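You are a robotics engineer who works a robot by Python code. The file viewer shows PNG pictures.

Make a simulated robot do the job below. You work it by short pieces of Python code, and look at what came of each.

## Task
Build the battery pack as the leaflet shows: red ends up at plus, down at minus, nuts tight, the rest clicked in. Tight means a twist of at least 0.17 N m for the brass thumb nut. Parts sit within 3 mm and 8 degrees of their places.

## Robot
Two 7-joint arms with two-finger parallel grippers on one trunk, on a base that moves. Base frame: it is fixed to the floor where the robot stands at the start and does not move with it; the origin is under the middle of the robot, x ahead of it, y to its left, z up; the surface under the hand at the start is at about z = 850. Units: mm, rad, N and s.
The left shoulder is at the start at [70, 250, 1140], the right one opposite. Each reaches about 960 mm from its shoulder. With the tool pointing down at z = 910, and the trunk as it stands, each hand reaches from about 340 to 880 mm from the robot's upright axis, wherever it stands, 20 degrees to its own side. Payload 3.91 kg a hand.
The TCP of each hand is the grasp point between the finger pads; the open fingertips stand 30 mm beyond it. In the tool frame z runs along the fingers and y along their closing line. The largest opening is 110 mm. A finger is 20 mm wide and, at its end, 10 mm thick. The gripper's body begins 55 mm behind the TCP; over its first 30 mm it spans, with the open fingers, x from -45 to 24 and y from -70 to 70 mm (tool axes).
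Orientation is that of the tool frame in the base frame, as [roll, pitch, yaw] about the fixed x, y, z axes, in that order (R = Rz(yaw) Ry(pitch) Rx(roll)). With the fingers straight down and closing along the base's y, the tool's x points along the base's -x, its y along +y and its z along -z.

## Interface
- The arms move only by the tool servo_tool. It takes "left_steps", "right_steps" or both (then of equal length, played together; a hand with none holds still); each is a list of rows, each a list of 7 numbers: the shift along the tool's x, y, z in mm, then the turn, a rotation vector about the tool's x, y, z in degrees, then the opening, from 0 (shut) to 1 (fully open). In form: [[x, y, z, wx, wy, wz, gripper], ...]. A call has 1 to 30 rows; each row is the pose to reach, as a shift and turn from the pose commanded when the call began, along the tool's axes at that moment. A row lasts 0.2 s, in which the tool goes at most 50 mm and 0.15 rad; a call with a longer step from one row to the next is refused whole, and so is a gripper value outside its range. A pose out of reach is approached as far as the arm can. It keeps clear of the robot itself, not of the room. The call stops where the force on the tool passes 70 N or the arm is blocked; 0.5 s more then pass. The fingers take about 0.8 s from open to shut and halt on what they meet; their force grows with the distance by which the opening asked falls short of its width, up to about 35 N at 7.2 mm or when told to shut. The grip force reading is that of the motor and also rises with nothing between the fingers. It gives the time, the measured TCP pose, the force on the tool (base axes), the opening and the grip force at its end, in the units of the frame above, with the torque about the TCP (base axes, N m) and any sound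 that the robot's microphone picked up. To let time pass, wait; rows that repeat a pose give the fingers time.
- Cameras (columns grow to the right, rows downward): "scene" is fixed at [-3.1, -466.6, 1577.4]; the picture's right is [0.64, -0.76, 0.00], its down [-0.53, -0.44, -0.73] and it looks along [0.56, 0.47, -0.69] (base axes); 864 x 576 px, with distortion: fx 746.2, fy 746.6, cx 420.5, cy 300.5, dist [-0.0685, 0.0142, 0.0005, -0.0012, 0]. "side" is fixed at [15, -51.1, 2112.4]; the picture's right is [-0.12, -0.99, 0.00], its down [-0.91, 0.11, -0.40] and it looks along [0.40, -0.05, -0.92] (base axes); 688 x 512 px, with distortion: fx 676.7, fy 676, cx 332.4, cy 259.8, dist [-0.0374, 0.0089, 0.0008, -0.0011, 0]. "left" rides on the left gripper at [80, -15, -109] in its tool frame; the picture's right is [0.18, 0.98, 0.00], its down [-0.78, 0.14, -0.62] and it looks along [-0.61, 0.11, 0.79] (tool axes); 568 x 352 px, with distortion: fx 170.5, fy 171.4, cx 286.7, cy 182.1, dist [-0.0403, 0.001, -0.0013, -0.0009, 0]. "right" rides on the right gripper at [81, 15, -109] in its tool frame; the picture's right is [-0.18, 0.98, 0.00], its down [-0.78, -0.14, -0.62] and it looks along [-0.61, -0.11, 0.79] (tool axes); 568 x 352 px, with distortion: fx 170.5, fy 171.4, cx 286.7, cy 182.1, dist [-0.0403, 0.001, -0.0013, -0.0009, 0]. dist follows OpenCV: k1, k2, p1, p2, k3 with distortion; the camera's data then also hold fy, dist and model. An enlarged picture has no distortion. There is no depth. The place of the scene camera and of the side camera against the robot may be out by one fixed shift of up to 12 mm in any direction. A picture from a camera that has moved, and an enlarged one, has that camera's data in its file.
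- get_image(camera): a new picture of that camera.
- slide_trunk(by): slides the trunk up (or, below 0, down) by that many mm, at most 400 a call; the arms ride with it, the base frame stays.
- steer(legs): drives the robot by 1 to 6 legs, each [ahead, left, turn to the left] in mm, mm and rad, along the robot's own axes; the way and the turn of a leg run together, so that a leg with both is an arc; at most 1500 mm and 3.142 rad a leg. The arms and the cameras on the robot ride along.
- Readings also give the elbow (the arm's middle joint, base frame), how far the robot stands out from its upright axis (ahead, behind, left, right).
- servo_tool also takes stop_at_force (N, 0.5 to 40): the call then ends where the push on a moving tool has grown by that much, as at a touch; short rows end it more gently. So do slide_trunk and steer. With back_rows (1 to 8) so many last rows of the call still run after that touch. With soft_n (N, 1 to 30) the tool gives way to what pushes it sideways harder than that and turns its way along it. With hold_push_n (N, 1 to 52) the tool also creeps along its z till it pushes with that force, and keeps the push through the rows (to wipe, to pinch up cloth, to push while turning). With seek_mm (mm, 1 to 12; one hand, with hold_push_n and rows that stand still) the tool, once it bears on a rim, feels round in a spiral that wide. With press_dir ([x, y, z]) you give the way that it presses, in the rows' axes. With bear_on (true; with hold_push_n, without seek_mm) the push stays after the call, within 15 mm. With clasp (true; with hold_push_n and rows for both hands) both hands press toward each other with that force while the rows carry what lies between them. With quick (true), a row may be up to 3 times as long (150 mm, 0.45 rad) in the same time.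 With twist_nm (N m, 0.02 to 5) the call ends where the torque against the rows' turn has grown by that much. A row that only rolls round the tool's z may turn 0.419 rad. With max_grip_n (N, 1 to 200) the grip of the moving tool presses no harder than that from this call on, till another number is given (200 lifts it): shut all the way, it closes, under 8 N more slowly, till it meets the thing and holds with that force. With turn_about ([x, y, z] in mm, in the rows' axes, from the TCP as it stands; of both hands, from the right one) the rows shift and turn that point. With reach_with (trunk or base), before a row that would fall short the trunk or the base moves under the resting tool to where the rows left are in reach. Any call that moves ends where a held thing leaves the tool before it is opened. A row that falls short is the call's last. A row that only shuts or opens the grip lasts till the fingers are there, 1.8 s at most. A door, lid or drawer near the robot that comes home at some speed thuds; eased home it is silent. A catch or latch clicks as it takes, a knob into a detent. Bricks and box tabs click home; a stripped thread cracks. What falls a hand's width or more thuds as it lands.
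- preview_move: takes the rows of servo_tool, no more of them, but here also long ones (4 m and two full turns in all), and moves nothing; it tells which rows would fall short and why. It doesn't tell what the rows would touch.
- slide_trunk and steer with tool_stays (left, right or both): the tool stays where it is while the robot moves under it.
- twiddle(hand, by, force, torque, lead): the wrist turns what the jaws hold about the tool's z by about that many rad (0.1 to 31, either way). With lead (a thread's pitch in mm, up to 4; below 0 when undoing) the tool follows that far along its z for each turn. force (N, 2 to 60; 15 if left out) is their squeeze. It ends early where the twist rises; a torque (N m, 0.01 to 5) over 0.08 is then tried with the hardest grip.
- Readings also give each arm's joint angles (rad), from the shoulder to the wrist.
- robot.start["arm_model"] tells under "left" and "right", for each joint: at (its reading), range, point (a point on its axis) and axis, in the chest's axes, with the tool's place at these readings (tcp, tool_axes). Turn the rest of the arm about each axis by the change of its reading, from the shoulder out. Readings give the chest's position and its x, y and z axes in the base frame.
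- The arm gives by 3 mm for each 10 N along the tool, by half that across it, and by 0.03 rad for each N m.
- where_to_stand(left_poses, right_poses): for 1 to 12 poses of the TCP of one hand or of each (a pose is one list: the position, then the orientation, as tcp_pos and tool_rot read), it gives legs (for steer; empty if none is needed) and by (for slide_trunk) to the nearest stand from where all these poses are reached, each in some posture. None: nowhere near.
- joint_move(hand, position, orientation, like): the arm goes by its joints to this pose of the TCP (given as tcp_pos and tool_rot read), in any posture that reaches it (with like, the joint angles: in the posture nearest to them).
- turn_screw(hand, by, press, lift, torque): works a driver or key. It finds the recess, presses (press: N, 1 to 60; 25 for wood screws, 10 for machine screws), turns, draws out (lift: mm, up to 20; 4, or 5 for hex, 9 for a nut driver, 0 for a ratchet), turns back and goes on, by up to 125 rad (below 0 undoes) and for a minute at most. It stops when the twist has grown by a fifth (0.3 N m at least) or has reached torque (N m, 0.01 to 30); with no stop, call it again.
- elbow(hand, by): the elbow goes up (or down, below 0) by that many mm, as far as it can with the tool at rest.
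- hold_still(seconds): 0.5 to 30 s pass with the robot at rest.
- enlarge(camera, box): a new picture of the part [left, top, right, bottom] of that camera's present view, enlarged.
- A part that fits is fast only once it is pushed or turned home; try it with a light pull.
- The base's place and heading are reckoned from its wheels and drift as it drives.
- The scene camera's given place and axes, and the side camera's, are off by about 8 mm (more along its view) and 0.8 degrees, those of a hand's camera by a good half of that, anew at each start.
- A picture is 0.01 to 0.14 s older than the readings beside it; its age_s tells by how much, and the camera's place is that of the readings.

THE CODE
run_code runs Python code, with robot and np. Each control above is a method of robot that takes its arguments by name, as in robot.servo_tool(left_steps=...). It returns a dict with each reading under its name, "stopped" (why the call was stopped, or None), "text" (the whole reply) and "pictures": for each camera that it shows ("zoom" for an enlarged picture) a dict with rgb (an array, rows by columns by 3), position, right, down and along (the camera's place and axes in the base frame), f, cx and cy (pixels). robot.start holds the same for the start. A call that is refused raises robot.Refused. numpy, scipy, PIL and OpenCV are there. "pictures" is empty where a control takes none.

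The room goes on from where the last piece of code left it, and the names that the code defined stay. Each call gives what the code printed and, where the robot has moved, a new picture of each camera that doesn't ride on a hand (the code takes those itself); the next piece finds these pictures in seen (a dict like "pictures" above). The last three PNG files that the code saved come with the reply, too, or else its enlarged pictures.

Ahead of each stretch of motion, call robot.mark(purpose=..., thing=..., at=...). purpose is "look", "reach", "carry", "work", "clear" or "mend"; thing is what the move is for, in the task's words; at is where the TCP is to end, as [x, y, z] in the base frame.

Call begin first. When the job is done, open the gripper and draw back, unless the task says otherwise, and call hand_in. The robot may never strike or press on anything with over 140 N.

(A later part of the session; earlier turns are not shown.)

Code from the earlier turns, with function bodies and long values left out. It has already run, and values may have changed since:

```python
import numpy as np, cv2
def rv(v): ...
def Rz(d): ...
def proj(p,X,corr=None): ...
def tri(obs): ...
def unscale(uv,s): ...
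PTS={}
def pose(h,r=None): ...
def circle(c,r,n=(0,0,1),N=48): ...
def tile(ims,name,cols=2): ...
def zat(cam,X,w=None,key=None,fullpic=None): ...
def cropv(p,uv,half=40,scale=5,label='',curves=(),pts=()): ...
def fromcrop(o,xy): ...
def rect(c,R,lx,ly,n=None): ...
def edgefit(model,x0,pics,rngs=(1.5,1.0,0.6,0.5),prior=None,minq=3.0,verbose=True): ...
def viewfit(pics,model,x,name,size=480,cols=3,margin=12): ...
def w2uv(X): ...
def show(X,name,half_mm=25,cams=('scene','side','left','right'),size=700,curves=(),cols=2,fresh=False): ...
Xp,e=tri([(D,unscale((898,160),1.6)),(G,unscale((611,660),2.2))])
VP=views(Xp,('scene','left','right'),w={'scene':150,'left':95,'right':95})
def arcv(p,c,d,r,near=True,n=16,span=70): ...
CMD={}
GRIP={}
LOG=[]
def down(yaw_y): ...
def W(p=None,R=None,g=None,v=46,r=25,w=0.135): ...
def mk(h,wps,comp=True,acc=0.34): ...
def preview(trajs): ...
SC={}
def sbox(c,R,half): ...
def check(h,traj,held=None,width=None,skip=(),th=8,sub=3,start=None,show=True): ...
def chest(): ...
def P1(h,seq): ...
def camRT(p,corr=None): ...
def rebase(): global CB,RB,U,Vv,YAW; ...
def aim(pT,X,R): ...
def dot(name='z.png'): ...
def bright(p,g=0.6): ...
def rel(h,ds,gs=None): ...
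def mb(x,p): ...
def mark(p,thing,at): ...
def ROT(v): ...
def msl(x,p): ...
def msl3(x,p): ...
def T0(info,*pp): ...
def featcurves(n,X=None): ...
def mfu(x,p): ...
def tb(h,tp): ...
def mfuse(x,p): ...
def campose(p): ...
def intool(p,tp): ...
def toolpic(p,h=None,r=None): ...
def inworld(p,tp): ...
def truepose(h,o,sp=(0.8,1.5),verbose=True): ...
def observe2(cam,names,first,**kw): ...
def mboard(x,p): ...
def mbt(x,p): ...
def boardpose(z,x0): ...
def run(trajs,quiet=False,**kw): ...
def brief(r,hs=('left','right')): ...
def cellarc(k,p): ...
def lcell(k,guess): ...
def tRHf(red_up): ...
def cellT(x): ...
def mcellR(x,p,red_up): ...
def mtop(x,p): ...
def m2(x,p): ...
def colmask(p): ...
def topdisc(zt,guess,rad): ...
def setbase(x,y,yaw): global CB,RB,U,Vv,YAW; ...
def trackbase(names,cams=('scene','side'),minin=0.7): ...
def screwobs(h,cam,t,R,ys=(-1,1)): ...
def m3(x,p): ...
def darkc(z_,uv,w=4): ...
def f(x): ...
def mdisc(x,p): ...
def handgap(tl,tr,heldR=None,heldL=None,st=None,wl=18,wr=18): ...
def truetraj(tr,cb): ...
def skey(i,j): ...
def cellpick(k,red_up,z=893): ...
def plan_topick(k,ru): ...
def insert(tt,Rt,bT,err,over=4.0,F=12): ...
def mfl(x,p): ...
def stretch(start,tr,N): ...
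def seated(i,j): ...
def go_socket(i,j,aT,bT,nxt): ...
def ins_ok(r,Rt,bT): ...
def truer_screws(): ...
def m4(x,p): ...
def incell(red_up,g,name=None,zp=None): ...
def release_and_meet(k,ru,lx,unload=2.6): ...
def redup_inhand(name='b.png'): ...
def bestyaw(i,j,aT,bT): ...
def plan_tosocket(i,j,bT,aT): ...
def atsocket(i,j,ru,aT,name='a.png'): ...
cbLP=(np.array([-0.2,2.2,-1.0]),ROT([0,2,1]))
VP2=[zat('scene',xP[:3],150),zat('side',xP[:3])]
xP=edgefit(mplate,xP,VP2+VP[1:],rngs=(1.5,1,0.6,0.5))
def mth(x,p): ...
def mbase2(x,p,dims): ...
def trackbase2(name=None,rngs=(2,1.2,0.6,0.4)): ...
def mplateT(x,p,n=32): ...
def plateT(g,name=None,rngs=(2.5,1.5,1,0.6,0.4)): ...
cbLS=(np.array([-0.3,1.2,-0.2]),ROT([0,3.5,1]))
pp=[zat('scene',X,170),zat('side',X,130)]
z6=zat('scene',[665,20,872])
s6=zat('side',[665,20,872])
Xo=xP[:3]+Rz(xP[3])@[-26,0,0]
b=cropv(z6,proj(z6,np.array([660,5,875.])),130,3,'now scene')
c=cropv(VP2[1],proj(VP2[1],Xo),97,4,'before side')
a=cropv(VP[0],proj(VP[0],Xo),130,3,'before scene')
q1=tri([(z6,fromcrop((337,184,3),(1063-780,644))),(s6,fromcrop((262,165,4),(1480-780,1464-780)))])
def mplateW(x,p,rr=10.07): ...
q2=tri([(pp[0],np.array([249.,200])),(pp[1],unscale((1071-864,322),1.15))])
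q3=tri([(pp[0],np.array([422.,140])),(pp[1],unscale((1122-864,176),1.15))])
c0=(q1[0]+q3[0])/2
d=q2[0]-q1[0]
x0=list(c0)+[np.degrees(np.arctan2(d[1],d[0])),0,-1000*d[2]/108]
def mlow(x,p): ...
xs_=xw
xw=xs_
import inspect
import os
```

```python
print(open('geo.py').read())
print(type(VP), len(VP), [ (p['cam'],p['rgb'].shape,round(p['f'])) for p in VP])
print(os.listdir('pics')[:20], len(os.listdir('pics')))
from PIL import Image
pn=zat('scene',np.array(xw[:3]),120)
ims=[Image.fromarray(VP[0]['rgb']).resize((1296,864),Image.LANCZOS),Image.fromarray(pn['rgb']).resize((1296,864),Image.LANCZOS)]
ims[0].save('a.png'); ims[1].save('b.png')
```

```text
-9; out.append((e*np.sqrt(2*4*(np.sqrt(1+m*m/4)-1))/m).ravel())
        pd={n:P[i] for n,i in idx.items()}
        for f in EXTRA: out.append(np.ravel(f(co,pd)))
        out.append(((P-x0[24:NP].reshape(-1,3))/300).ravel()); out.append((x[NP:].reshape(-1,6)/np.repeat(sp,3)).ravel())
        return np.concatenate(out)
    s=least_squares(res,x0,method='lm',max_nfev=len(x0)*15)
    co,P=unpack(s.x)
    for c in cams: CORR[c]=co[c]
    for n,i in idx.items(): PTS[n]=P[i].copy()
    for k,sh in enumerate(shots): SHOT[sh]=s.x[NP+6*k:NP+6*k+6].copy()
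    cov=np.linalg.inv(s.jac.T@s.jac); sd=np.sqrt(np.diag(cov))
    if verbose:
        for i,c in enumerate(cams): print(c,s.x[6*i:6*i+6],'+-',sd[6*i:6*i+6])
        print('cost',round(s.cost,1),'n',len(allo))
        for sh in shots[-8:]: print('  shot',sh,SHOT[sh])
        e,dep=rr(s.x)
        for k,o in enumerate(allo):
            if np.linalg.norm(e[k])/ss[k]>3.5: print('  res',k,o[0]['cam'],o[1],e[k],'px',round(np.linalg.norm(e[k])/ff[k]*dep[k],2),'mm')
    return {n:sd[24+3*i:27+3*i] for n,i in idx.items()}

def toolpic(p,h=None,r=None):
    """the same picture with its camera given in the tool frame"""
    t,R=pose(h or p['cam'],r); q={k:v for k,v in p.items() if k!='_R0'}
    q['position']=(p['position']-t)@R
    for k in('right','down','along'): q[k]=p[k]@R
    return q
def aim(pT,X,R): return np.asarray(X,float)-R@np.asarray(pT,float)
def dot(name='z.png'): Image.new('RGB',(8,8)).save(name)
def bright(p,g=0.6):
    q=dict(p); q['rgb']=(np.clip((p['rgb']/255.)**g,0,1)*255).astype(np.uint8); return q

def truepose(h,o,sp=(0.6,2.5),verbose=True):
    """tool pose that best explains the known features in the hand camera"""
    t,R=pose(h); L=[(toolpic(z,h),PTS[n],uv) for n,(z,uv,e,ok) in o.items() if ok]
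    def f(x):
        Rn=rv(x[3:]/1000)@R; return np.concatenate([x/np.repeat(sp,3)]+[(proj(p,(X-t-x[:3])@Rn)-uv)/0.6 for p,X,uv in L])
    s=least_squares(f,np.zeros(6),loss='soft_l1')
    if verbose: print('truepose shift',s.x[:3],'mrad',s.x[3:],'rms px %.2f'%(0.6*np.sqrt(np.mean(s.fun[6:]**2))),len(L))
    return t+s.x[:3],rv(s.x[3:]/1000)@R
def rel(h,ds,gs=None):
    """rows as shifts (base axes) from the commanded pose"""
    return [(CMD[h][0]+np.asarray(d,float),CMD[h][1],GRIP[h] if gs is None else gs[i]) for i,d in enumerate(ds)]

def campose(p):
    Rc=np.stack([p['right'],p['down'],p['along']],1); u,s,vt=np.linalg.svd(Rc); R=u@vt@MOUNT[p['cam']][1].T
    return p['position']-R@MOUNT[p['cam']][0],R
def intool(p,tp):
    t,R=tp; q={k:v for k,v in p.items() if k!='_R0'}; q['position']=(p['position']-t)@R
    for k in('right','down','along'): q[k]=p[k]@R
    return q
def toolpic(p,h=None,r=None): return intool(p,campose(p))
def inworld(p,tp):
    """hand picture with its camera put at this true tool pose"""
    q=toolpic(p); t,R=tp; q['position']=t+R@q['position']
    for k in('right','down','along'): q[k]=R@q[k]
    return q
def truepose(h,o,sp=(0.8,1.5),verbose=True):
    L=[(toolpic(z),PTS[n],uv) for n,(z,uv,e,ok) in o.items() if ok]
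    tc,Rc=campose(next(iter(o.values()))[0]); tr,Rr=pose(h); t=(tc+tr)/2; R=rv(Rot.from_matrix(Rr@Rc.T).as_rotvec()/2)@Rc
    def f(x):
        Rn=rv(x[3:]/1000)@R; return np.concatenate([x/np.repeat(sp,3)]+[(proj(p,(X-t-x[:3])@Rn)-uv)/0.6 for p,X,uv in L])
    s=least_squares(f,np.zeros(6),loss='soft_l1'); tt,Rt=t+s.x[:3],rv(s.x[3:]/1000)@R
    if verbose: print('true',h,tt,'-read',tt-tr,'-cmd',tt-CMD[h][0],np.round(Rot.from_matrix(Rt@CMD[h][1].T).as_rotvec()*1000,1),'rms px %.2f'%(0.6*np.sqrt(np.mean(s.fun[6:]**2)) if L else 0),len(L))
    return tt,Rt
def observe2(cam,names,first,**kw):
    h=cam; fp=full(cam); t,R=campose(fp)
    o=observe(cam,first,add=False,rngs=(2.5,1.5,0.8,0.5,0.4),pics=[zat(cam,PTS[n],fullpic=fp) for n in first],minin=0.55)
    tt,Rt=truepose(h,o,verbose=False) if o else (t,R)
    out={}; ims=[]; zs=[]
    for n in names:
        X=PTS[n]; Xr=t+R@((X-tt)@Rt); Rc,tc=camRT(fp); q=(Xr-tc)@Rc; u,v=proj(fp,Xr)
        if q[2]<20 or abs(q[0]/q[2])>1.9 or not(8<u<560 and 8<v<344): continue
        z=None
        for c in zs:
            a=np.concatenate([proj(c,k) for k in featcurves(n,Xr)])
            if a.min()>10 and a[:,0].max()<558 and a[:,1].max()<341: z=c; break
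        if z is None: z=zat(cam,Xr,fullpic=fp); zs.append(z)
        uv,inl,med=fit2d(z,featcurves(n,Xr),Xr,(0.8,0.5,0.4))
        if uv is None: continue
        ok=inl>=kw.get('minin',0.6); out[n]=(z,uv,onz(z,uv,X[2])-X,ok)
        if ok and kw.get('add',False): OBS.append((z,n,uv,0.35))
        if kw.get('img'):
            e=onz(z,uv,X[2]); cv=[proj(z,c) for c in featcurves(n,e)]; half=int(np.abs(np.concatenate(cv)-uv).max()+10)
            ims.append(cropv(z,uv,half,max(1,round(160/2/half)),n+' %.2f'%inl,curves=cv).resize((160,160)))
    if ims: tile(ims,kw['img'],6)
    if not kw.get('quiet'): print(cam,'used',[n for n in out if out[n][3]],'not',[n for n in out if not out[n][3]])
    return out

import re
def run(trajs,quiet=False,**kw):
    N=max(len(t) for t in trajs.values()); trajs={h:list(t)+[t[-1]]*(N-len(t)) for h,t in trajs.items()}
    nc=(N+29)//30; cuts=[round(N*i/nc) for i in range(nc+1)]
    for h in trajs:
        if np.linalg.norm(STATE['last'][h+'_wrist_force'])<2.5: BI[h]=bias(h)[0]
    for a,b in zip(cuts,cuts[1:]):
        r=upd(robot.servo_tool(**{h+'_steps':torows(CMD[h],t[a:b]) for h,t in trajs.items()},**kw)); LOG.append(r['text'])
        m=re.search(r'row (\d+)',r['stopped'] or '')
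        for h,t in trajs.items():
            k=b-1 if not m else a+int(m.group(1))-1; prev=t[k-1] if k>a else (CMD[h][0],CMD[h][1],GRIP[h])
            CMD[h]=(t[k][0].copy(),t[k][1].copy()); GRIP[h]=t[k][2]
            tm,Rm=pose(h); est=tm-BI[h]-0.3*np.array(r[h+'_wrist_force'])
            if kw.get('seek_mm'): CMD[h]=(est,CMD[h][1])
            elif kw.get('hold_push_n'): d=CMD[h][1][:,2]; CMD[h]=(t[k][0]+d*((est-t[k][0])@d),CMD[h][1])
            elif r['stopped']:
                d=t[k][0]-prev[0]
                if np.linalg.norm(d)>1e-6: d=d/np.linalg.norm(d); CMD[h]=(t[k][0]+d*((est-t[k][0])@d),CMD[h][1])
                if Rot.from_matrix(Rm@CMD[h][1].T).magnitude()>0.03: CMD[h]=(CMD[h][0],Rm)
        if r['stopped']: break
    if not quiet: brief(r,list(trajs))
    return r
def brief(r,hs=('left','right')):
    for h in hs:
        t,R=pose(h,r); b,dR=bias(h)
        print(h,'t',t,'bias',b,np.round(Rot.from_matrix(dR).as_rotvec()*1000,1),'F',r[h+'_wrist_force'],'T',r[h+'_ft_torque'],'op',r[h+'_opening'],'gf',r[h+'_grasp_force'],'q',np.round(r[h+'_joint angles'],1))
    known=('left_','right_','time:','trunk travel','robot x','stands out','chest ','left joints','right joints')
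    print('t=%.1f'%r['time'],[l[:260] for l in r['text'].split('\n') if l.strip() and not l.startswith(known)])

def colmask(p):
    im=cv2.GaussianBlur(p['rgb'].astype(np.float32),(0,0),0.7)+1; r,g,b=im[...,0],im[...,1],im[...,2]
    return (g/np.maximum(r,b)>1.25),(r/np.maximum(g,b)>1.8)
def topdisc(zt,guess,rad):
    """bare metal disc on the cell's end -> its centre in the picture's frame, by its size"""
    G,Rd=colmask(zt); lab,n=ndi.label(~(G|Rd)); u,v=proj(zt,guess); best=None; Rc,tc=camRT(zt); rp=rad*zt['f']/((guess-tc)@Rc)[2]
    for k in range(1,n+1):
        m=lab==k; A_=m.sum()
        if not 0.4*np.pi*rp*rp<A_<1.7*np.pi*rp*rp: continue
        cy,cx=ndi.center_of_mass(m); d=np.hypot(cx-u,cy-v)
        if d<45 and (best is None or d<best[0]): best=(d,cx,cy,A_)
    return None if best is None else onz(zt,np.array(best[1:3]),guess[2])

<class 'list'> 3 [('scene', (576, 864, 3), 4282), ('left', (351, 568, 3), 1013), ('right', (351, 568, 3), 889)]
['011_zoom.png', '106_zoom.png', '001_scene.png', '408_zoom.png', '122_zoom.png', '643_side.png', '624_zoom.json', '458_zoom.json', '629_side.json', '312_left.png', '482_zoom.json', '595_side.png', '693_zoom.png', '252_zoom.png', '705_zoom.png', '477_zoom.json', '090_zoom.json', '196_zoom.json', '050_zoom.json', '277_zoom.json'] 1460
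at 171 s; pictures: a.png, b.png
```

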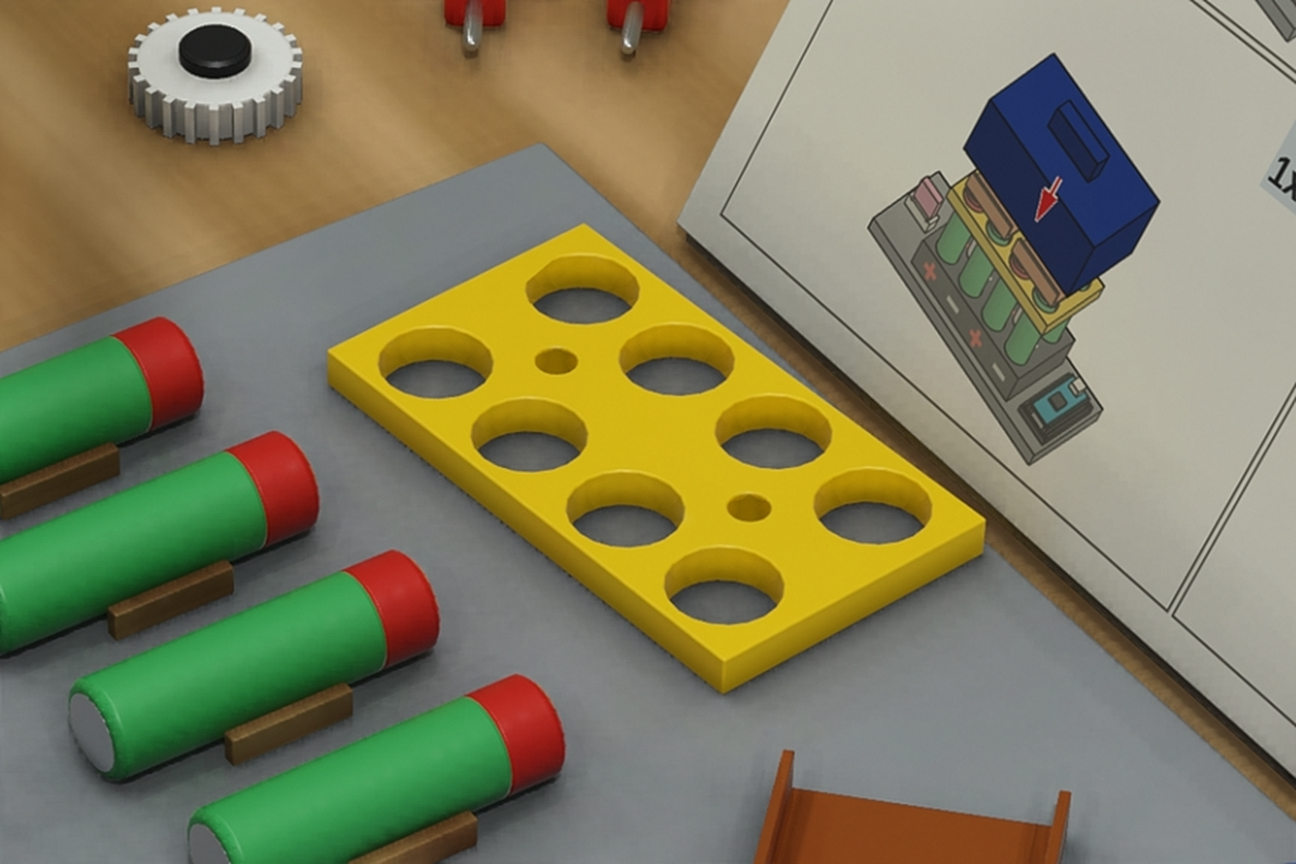

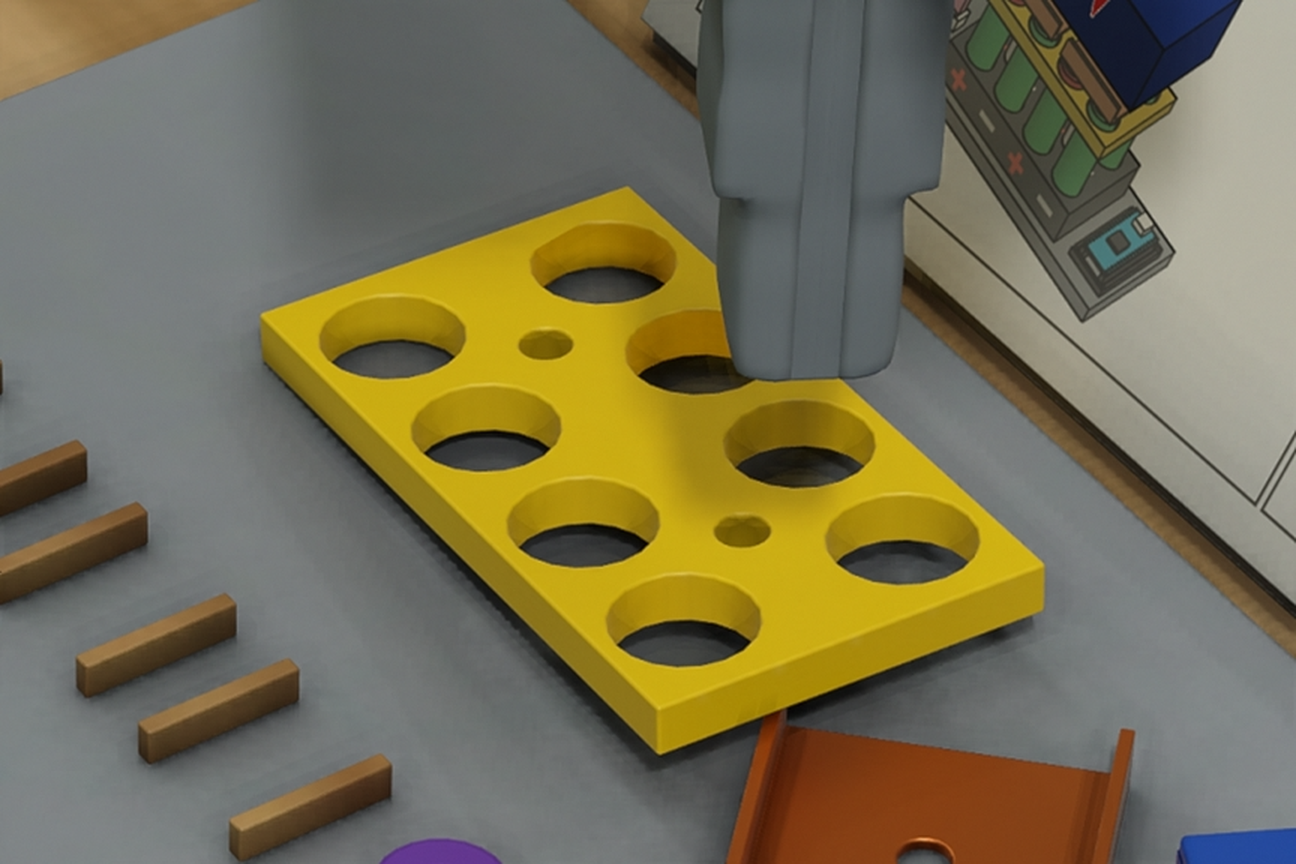

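```python
def crop(p,X,hmm,size=420):
    Rc,tc=camRT(p); dep=((X-tc)@Rc)[2]; h=hmm*p['f']/dep; u,v=proj(p,X)
    return Image.fromarray(p['rgb']).transform((size,size),Image.EXTENT,(u-h,v-h,u+h,v+h),Image.BICUBIC)
Rn=Rz(xw[3])@rv(np.array([xw[4],xw[5],0])/1000); cn=np.array(xw[:3])
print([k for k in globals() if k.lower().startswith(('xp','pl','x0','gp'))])
im0=Image.fromarray(VP[0]['rgb'])
ims=[]
for (u,v) in [(724,585),(872,505),(748,508)]:
    u/=1.5;v/=1.5;h=52
    ims.append(im0.transform((420,420),Image.EXTENT,(u-h,v-h,u+h,v+h),Image.BICUBIC))
im1=Image.fromarray(pn['rgb'])
for (u,v) in [(685,620),(902,538),(742,531)]:
    u/=1.5;v/=1.5;h=52*1.29
    ims.append(im1.transform((420,420),Image.EXTENT,(u-h,v-h,u+h,v+h),Image.BICUBIC))
tile(ims,'a.png',3)
fs=sorted([f for f in os.listdir('pics') if f.endswith('.png')],key=lambda s:int(s.split('_')[0]))
import json
for f in fs[-60:]:
    j=f[:-4]+'.json'; d=json.load(open('pics/'+j)) if os.path.exists('pics/'+j) else {}
    print(f,{k:(np.round(v,0).tolist() if k=='position' else v) for k,v in d.items() if k in('position','f','time','camera')})
```

```text
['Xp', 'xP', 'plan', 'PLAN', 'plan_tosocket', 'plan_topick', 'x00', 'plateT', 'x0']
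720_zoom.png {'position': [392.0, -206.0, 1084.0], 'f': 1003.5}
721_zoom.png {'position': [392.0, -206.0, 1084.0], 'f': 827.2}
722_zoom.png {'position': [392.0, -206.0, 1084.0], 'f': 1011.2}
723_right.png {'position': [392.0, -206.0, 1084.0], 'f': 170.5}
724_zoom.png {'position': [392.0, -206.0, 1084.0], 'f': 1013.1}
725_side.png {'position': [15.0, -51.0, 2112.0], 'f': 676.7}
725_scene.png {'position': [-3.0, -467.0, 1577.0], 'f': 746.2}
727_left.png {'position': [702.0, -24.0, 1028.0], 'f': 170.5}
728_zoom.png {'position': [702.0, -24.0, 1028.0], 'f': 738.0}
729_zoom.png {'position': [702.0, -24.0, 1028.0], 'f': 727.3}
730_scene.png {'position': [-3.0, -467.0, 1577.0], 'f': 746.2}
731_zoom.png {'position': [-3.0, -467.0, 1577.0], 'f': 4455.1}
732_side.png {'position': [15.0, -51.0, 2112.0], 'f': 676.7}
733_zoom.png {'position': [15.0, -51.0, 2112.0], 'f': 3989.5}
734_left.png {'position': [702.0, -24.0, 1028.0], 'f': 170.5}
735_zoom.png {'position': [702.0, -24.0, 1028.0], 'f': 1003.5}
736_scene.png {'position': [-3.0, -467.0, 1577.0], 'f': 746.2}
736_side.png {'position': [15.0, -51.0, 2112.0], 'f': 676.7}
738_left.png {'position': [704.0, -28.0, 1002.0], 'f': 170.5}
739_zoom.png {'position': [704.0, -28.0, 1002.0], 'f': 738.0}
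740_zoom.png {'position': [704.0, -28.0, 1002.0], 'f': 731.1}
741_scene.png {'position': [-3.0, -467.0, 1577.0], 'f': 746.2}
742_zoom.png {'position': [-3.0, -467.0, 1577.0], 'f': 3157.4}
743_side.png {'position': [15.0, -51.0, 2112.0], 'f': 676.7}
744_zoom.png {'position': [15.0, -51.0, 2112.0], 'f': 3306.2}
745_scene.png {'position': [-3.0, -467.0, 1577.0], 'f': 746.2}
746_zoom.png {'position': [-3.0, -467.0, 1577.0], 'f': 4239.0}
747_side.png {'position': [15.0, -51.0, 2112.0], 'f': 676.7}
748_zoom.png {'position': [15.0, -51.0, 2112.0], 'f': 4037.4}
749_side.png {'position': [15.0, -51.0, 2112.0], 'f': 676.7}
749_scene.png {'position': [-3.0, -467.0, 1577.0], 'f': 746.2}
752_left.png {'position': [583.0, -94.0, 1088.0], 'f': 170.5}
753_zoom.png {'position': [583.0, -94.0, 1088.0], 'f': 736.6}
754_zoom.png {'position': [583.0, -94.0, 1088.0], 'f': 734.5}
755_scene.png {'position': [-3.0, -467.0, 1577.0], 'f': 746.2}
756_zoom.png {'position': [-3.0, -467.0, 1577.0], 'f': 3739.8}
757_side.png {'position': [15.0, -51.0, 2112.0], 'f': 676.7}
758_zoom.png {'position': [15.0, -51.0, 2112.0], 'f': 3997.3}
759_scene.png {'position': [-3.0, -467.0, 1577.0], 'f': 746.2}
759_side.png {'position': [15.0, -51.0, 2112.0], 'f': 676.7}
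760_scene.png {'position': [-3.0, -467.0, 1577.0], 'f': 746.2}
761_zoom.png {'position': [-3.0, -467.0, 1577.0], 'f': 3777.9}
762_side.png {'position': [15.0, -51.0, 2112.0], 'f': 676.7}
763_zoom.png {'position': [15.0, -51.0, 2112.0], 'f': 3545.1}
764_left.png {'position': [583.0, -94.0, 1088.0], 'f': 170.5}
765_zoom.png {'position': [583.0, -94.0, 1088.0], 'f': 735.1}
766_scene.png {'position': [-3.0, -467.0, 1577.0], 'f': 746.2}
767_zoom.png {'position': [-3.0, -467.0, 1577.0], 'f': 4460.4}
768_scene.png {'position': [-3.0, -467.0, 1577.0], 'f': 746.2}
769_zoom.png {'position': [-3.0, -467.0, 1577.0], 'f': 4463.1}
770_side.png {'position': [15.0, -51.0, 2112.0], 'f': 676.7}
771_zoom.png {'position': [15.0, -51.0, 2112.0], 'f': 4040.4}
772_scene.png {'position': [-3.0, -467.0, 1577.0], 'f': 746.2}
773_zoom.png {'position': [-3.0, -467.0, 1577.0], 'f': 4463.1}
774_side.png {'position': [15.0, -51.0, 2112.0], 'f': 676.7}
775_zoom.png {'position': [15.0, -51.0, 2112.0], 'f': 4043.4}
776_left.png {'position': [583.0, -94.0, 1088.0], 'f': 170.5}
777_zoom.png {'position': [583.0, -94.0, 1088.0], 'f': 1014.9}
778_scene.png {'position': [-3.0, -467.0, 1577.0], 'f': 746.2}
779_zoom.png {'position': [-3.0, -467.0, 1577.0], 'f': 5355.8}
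at 171 s; pictures: a.png
```

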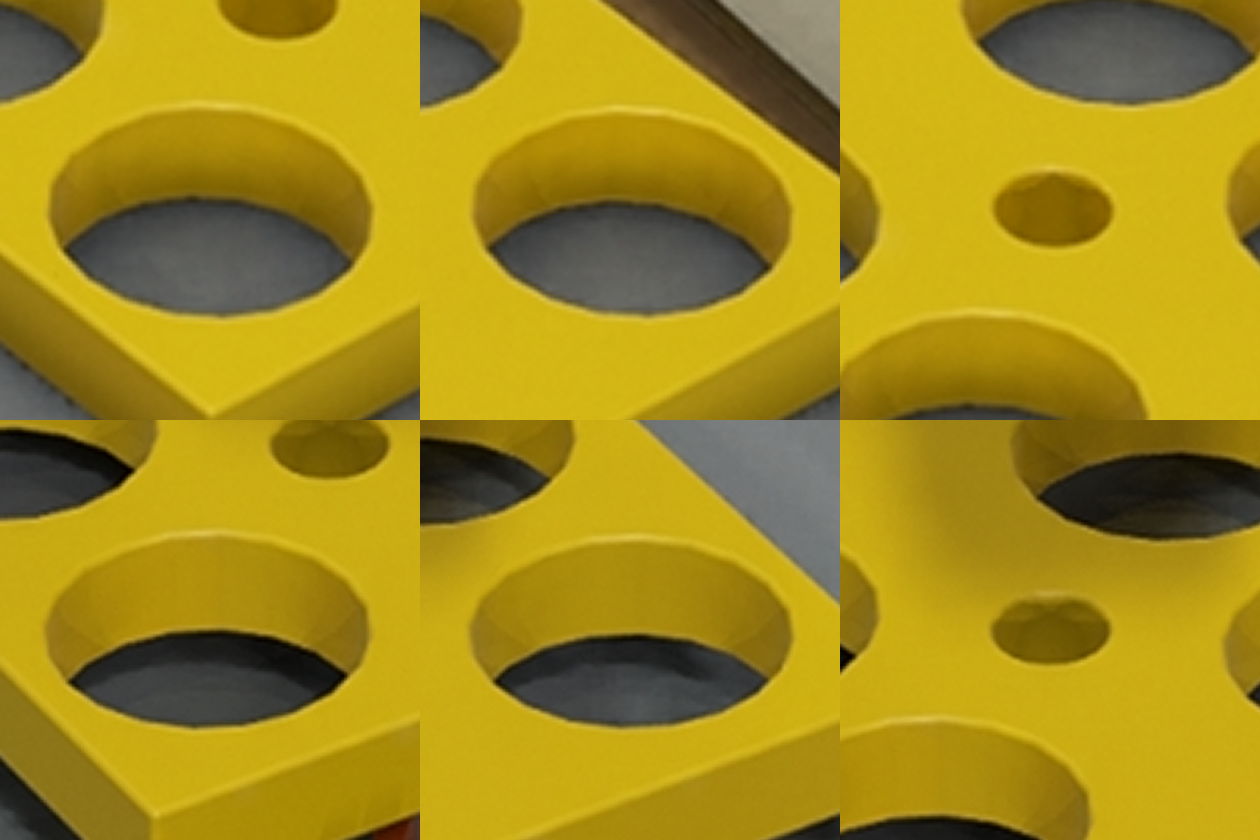

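```python
print(xP,x0,Xp)
def rectify(p,x,s=10):
    c=np.array(x[:3]); R=Rz(x[3])@rv(np.array([x[4],x[5],0])/1000)
    gx,gy=np.meshgrid(np.arange(-58,58,1/s),np.arange(34,-34,-1/s))
    P=c+gx.reshape(-1,1)*R[:,0]+gy.reshape(-1,1)*R[:,1]
    uv=proj(p,P).astype(np.float32).reshape(gx.shape+(2,))
    return cv2.remap(p['rgb'],uv[...,0],uv[...,1],cv2.INTER_CUBIC)
xb=edgefit(mplateW,[xP[0],xP[1],867,xP[3] if len(xP)>3 else 58,0,0],[VP[0]],rngs=(2,1.2,0.6,0.4),prior=[3,3,0.1,3,1,1])
print(xb)
A=rectify(VP[0],xb); B=rectify(pn,xw)
Image.fromarray(np.vstack([A,B])).save('a.png')
```

```text
[703.2   57.25 867.38  78.41  10.1    3.7  108.51  60.06] [np.float64(674.5325216776588), np.float64(29.873145141110854), np.float64(872.8882979848424), np.float64(68.42768911981818), 0, np.float64(99.0441231560729)] [703.17  56.91 867.31]
fit [702.62  57.1  868.12  78.38   0.11   0.78] n 402 med px 0.23 inl 0.99
[702.62  57.1  868.12  78.38   0.11   0.78]
at 171 s; pictures: a.png
```

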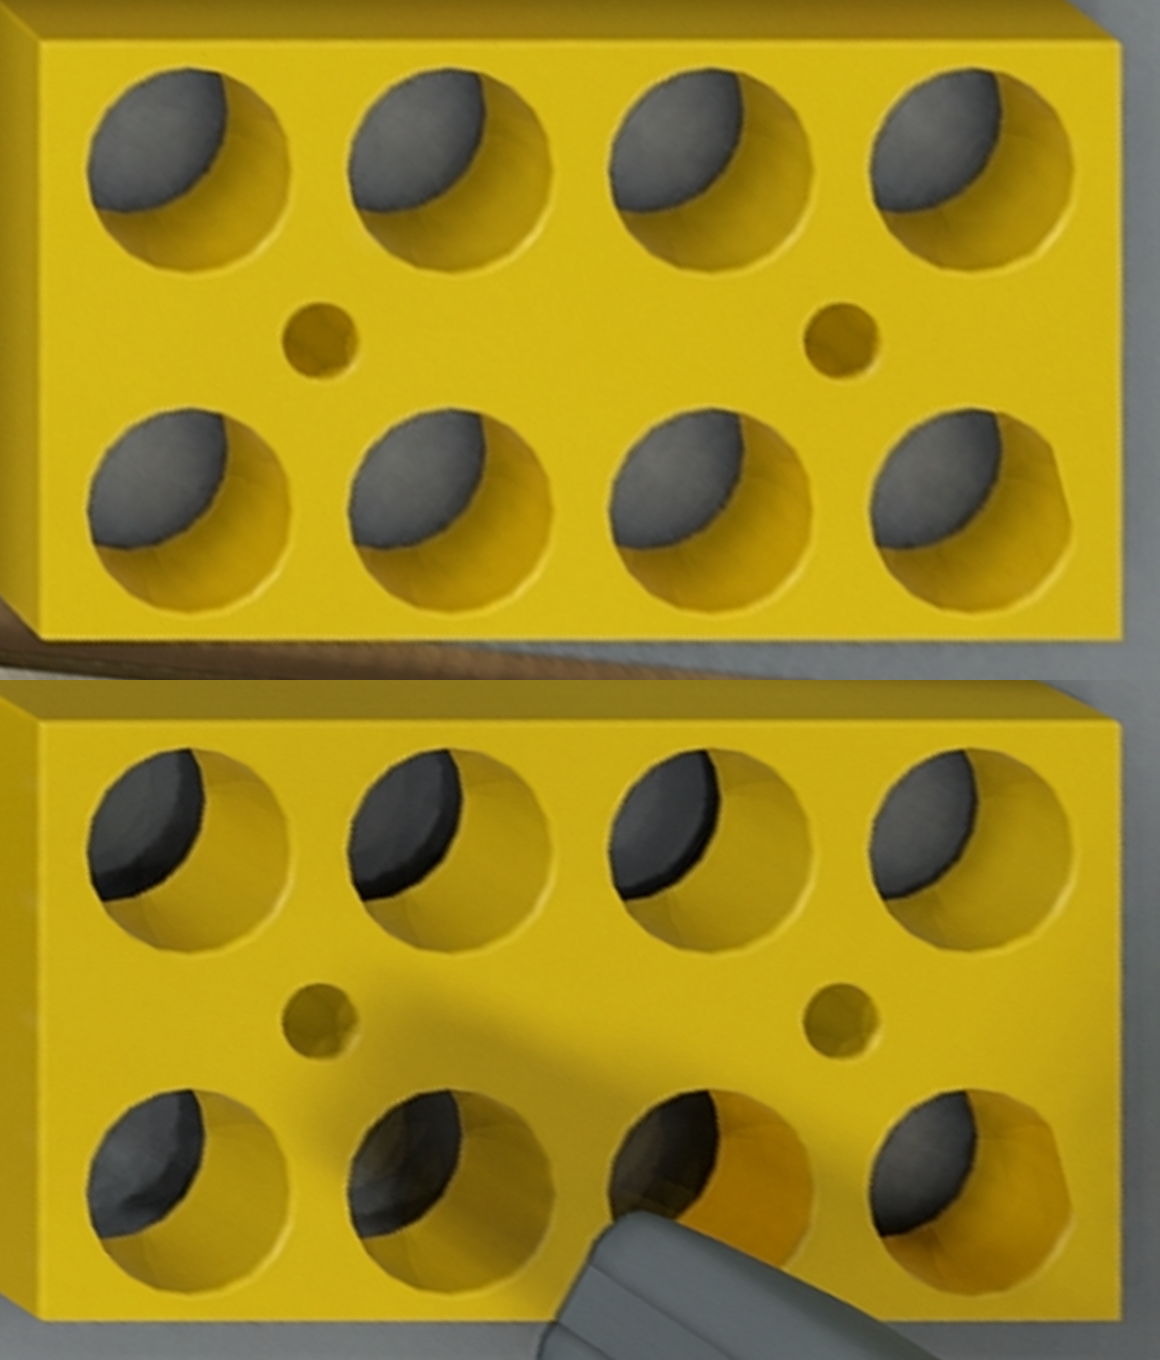

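```python
for t in LOG[-3:]: print(t); print('-----')
print(cbLS,cbLP)
for n in ['738_left','739_zoom','742_zoom','746_zoom']: print(n)
ims=[Image.open('pics/%s.png'%n).convert('RGB') for n in ['739_zoom','742_zoom','746_zoom','748_zoom']]
tile(ims,'a.png',2)
```

```text
time: 165.3
left_tcp_pos: [704.4, 59.6, 917.0]
left_tool_rot: [-3.138, -0.002, -1.775]
left_wrist_force: [0.0, 0.0, -0.3]
left_ft_torque: [0.0, 0.01, 0.0]
left_opening: 70.4
left_grasp_force: 0.1
left_joint angles: [1.571, 0.283, -1.649, 1.206, -1.548, 1.491, -0.852]
left_elbow: [458.5, 345.0, 1139.9]
right_tcp_pos: [464.3, -242.9, 950.4]
right_tool_rot: [3.136, 0.002, 2.827]
right_wrist_force: [0.4, 0.3, 8.3]
right_ft_torque: [-0.05, -0.05, 0.02]
right_opening: 16.8
right_grasp_force: 34.7
right_joint angles: [-0.826, 2.37, 0.667, 2.189, 1.836, -1.025, 1.421]
right_elbow: [298.0, -519.4, 1329.0]
right joints allow a turn about the tool's z of: [1.571, -4.363]
trunk travel left (down, up): [-574.0, 366.0]
robot x, y, heading: [1.3, -0.7, -0.002]
stands out: [763.0, 290.0, 418.0, 604.0]
chest position: [5.1, -0.1, 1139.4]
chest axes: [[1.0, 0.0, -0.0037], [0.0, 1.0, 0.0005], [0.0037, -0.0005, 1.0]]
-----
time: 169.3
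left_tcp_pos: [704.0, 54.4, 893.5]
left_tool_rot: [3.137, 0.003, -1.771]
left_wrist_force: [-0.7, 0.3, -0.1]
left_ft_torque: [0.03, 0.01, 0.02]
left_opening: 59.1
left_grasp_force: 35.4
left_joint angles: [1.539, 0.267, -1.662, 1.187, -1.562, 1.468, -0.852]
left_elbow: [461.4, 337.9, 1124.2]
right_tcp_pos: [547.6, -467.0, 1004.0]
right_tool_rot: [3.138, -0.001, 2.747]
right_wrist_force: [0.1, 0.0, 0.4]
right_ft_torque: [0.01, 0.0, -0.03]
right_opening: 58.0
right_grasp_force: 0.1
right_joint angles: [-0.689, 2.054, 0.562, 1.758, 1.906, -1.325, 0.827]
right_elbow: [208.2, -598.8, 1278.6]
left joints allow a turn about the tool's z of: [2.094, -3.84]
right joints allow a turn about the tool's z of: [2.443, -3.84]
trunk travel left (down, up): [-574.0, 366.0]
robot x, y, heading: [1.3, -0.7, -0.002]
stands out: [764.0, 290.0, 412.0, 684.0]
chest position: [4.1, -1.3, 1139.5]
chest axes: [[1.0, 0.0, -0.0041], [0.0, 1.0, 0.0014], [0.0041, -0.0014, 1.0]]
-----
time: 171.5
left_tcp_pos: [630.2, -26.7, 977.8]
left_tool_rot: [3.141, -0.004, -2.38]
left_wrist_force: [-0.7, -1.1, -0.4]
left_ft_torque: [-0.04, -0.01, -0.01]
left_opening: 0.0
left_grasp_force: 27.1
left_joint angles: [1.653, 0.197, -1.606, 1.372, -1.489, 1.567, -1.206]
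left_elbow: [464.6, 309.4, 1171.6]
right_tcp_pos: [549.8, -465.2, 1004.7]
right_tool_rot: [3.138, -0.001, 2.747]
right_wrist_force: [0.3, -0.3, -0.3]
right_ft_torque: [0.0, -0.03, 0.04]
right_opening: 58.0
right_grasp_force: 0.1
right_joint angles: [-0.689, 2.056, 0.562, 1.758, 1.908, -1.325, 0.827]
right_elbow: [206.2, -599.2, 1278.9]
left joints allow a turn about the tool's z of: [1.745, -4.189]
trunk travel left (down, up): [-573.0, 367.0]
robot x, y, heading: [1.3, -0.7, -0.002]
stands out: [687.0, 290.0, 377.0, 683.0]
chest position: [5.2, -1.9, 1135.9]
chest axes: [[1.0, 0.0001, -0.0043], [-0.0001, 1.0, 0.001], [0.0043, -0.001, 1.0]]
stopped in row 9 (left hand): the held thing left the tool; the commanded pose is now the measured one
-----
(array([-0.3,  1.2, -0.2]), array([[ 1., -0.,  0.],
       [ 0.,  1.,  0.],
       [-0.,  0.,  1.]])) (array([-0.2,  2.2, -1. ]), array([[ 1., -0.,  0.],
       [ 0.,  1.,  0.],
       [-0.,  0.,  1.]]))
738_left
739_zoom
742_zoom
746_zoom
at 171 s; pictures: a.png
```

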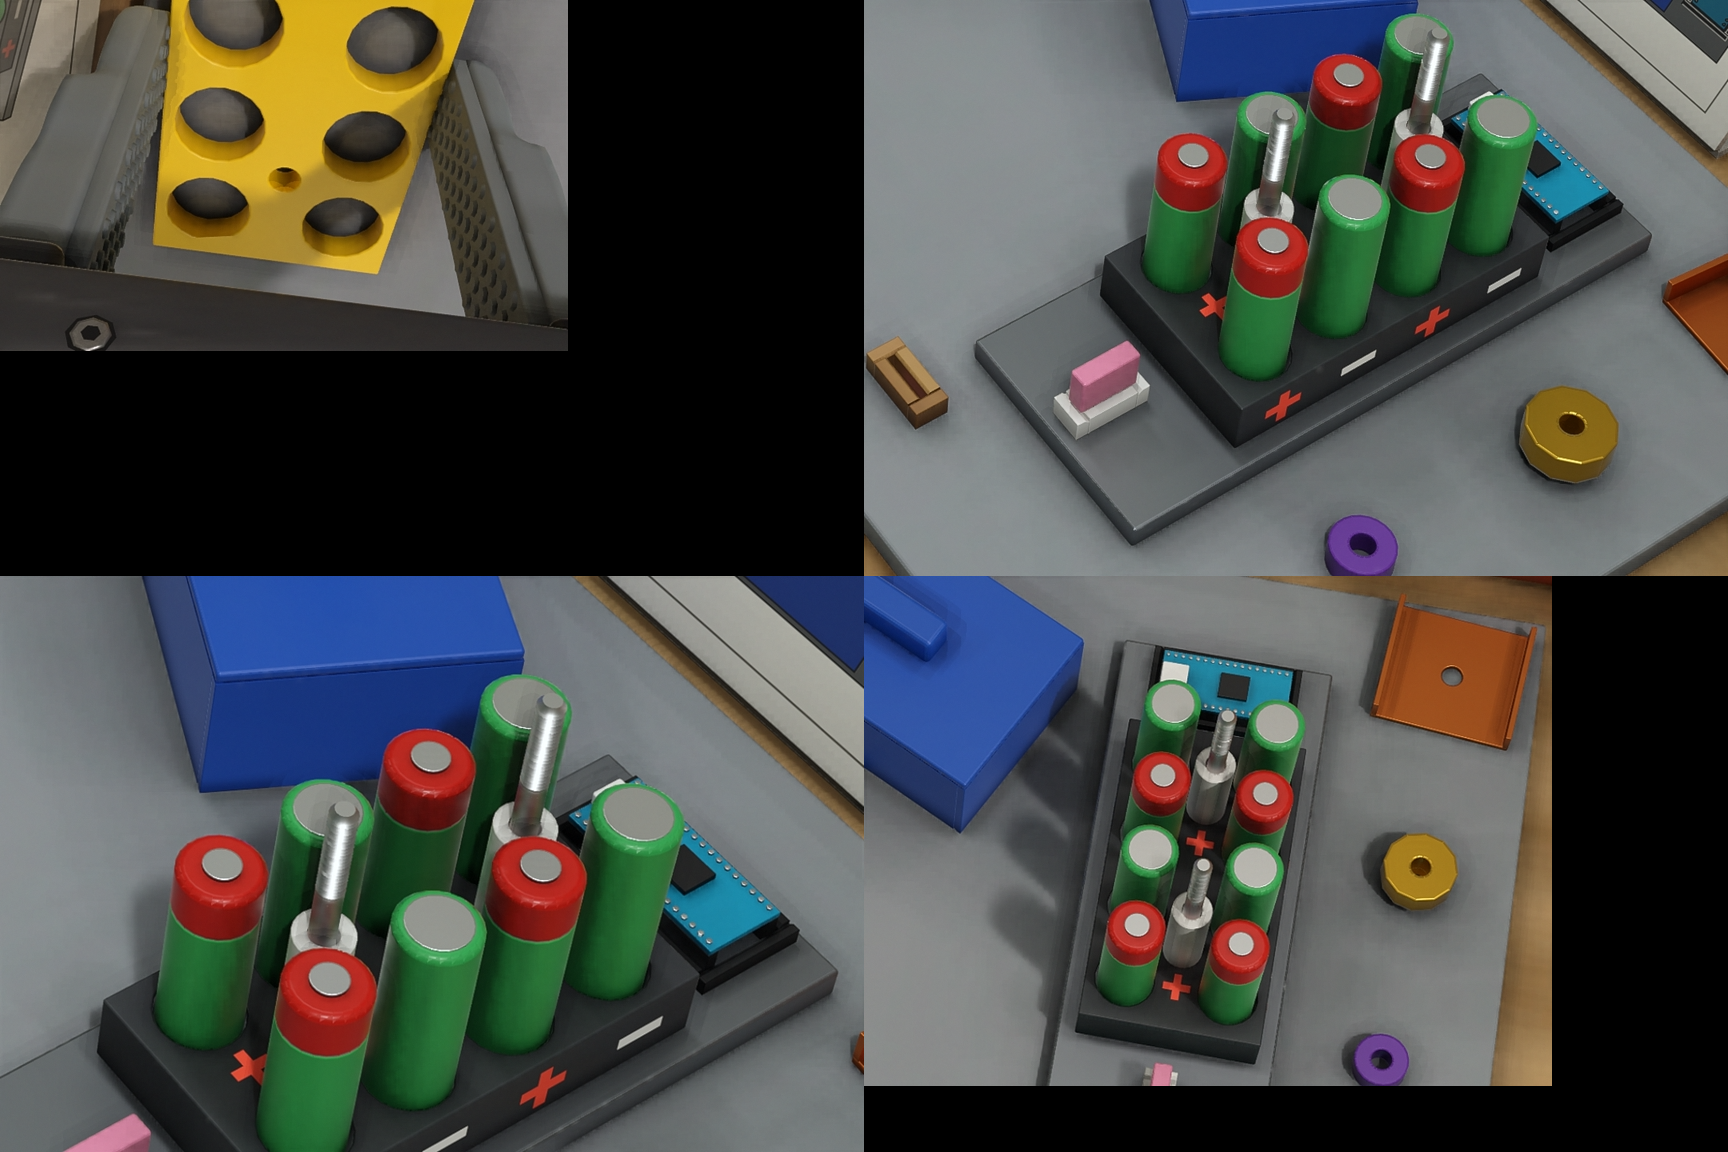

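```python
CMD['left']=pose('left'); print(CMD['left'][0])
SC['yellow']=sbox(cn-3.5*Rn[:,2],Rn,[54,30,3.5])
Rg=Rn@Rz(xw[3]).T@down(xw[3]+90); n_=Rn[:,2]
pg=cn+20*n_
trL=mk('left',[W(pg+45*n_,Rg,72,v=30),W(pg+16*n_,Rg,72,v=20)],comp=(np.array([0,1.5,-0.8]),np.eye(3)))
print(len(trL)); print([ (np.round(t,0).tolist(),round(float(g))) for t,R,g in trL])
check('left',trL); check('left',[(pg,Rg,72),(pg,Rg,72)],start=(pg+16*n_,Rg,72))
print(preview({'left':trL}))
print(list(PTS.keys()))
```

```text
[630.2 -26.7 977.8]
8
[([632.0, -24.0, 976.0], 3), ([638.0, -17.0, 971.0], 12), ([647.0, -4.0, 963.0], 26), ([660.0, 12.0, 953.0], 45), ([670.0, 25.0, 944.0], 61), ([676.0, 33.0, 932.0], 71), ([676.0, 32.0, 915.0], 72), ([676.0, 32.0, 909.0], 72)]
clear left 8 rows: []
clear left 2 rows: [((1.8, 1), ('fing', 'mat')), ((6.0, 1), ('fing', 'yellow'))]
preview: every row is in reach
{'stopped': None, 'text': 'every row is in reach', 'every row is in reach': '', 'pictures': {}}
['stud1', 'stud2', 'nutR', 'spR', 'silver', 'plus1', 'plus2', 'busR', 'chip', 'usb', 'bNL', 'bNR', 'bFL', 'bFR', 'kNL', 'kNR', 'kFL', 'kFR', 'sl1', 'sl2', 'nutL', 'spL', 'busL', 'matNL', 'fin', 'scr25', 'scr45', 'k0r', 'k0l', 'k1r', 'k1l', 'k2r', 'k2l', 'k3r', 'k3l', 'y-39-17', 'y+39-17', 'y-39+17', 'y+39+17', 'holder', 'board']
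at 171 s; pictures: scene, side
```

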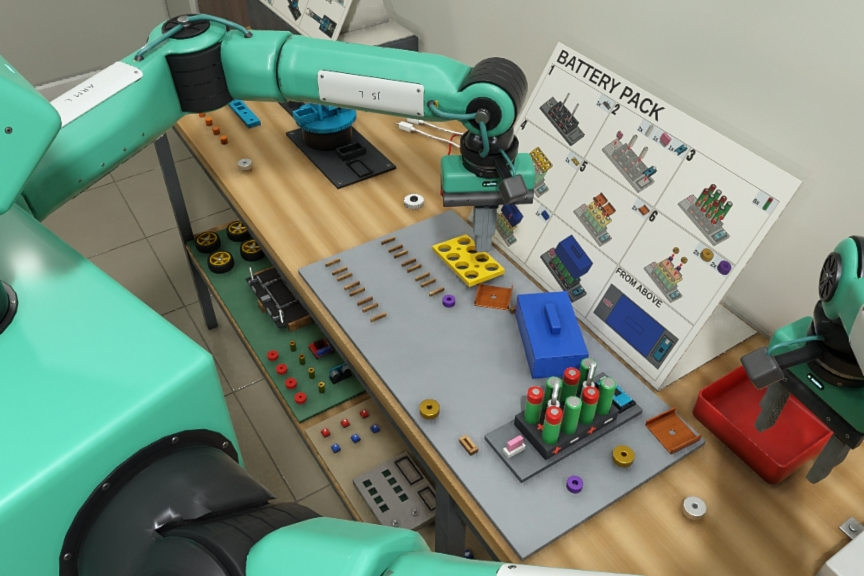

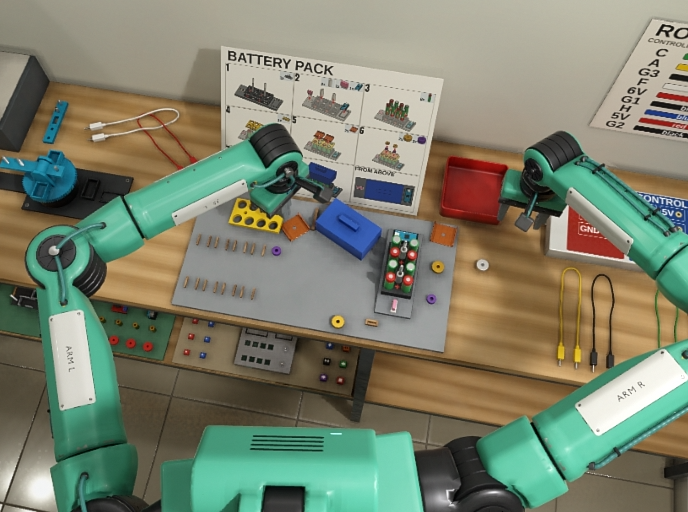

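```python
mark('mend','yellow plate',pg)
r=run({'left':trL})
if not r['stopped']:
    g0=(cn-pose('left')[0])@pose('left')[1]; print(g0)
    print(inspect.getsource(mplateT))
```

```text
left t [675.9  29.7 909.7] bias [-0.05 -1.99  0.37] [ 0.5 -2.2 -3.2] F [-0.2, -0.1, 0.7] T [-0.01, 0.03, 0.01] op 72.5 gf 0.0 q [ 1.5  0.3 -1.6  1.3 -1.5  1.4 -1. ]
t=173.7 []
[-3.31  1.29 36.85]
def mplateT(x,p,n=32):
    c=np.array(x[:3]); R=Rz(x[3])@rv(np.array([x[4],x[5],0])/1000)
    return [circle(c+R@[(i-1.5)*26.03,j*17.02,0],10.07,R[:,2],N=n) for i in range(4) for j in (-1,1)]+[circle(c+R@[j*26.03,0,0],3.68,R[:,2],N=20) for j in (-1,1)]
at 174 s; pictures: scene, side
```

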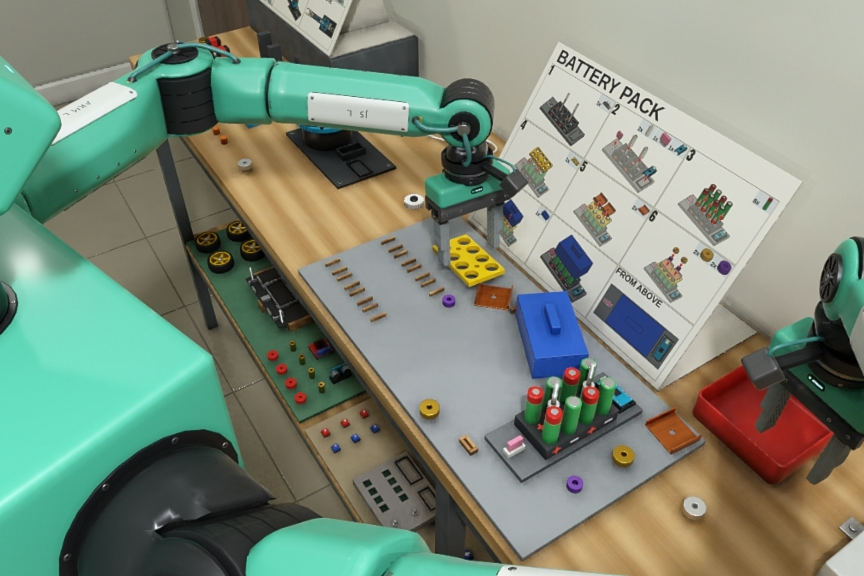

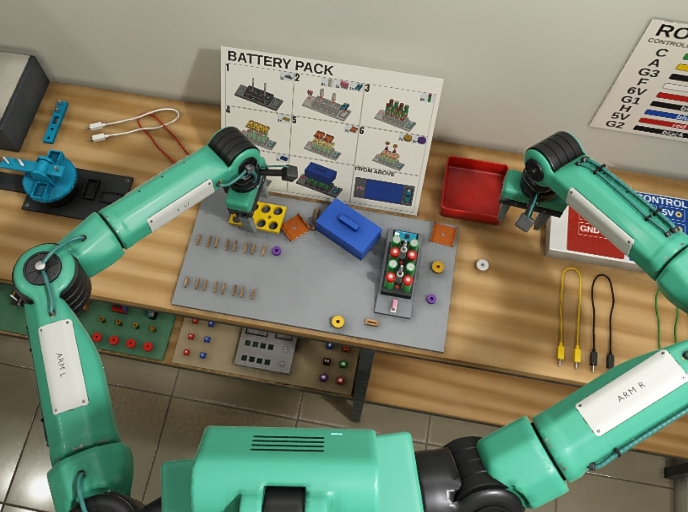

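```python
xT=plateT([-1,1,36.5,0,0,0],'a.png')
print(xT)
```

```text
fit [-1.72  1.61 36.58 -0.23 -6.96  7.16] n 400 med px 0.45 inl 0.97
[-1.72  1.61 36.58 -0.23 -6.96  7.16]
at 174 s; pictures: a.png
```

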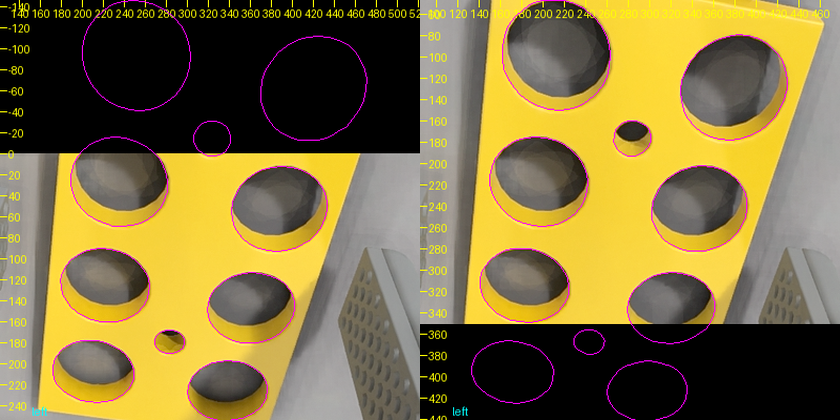

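```python
t,R=CMD['left']
def trel(h,ds,gs=None):
    t,R=CMD[h]; return [(t+R@np.asarray(d,float),R,GRIP[h] if gs is None else gs[i]) for i,d in enumerate(ds)]
r=run({'left':trel('left',[[-1.5,1.5,5],[-1.7,1.6,13],[-1.7,1.6,16.4],[-1.7,1.6,16.4]],[72,72,72,0])},max_grip_n=18)
if not r['stopped']:
    xT=plateT([0,0,20.2,0,0,0],'a.png')
```

```text
left t [676.6  33.  891.6] bias [ 2.11  0.63 -1.24] [ 3.7 -2.4 -3.3] F [0.2, 0.3, 0.7] T [0.01, -0.01, 0.03] op 59.4 gf 17.5 q [ 1.5  0.3 -1.6  1.3 -1.5  1.4 -1. ]
t=175.6 []
fit [ 2.77 -0.08 19.39 -0.6  -0.11  7.49] n 389 med px 0.48 inl 0.98
at 176 s; pictures: scene, side, a.png
```

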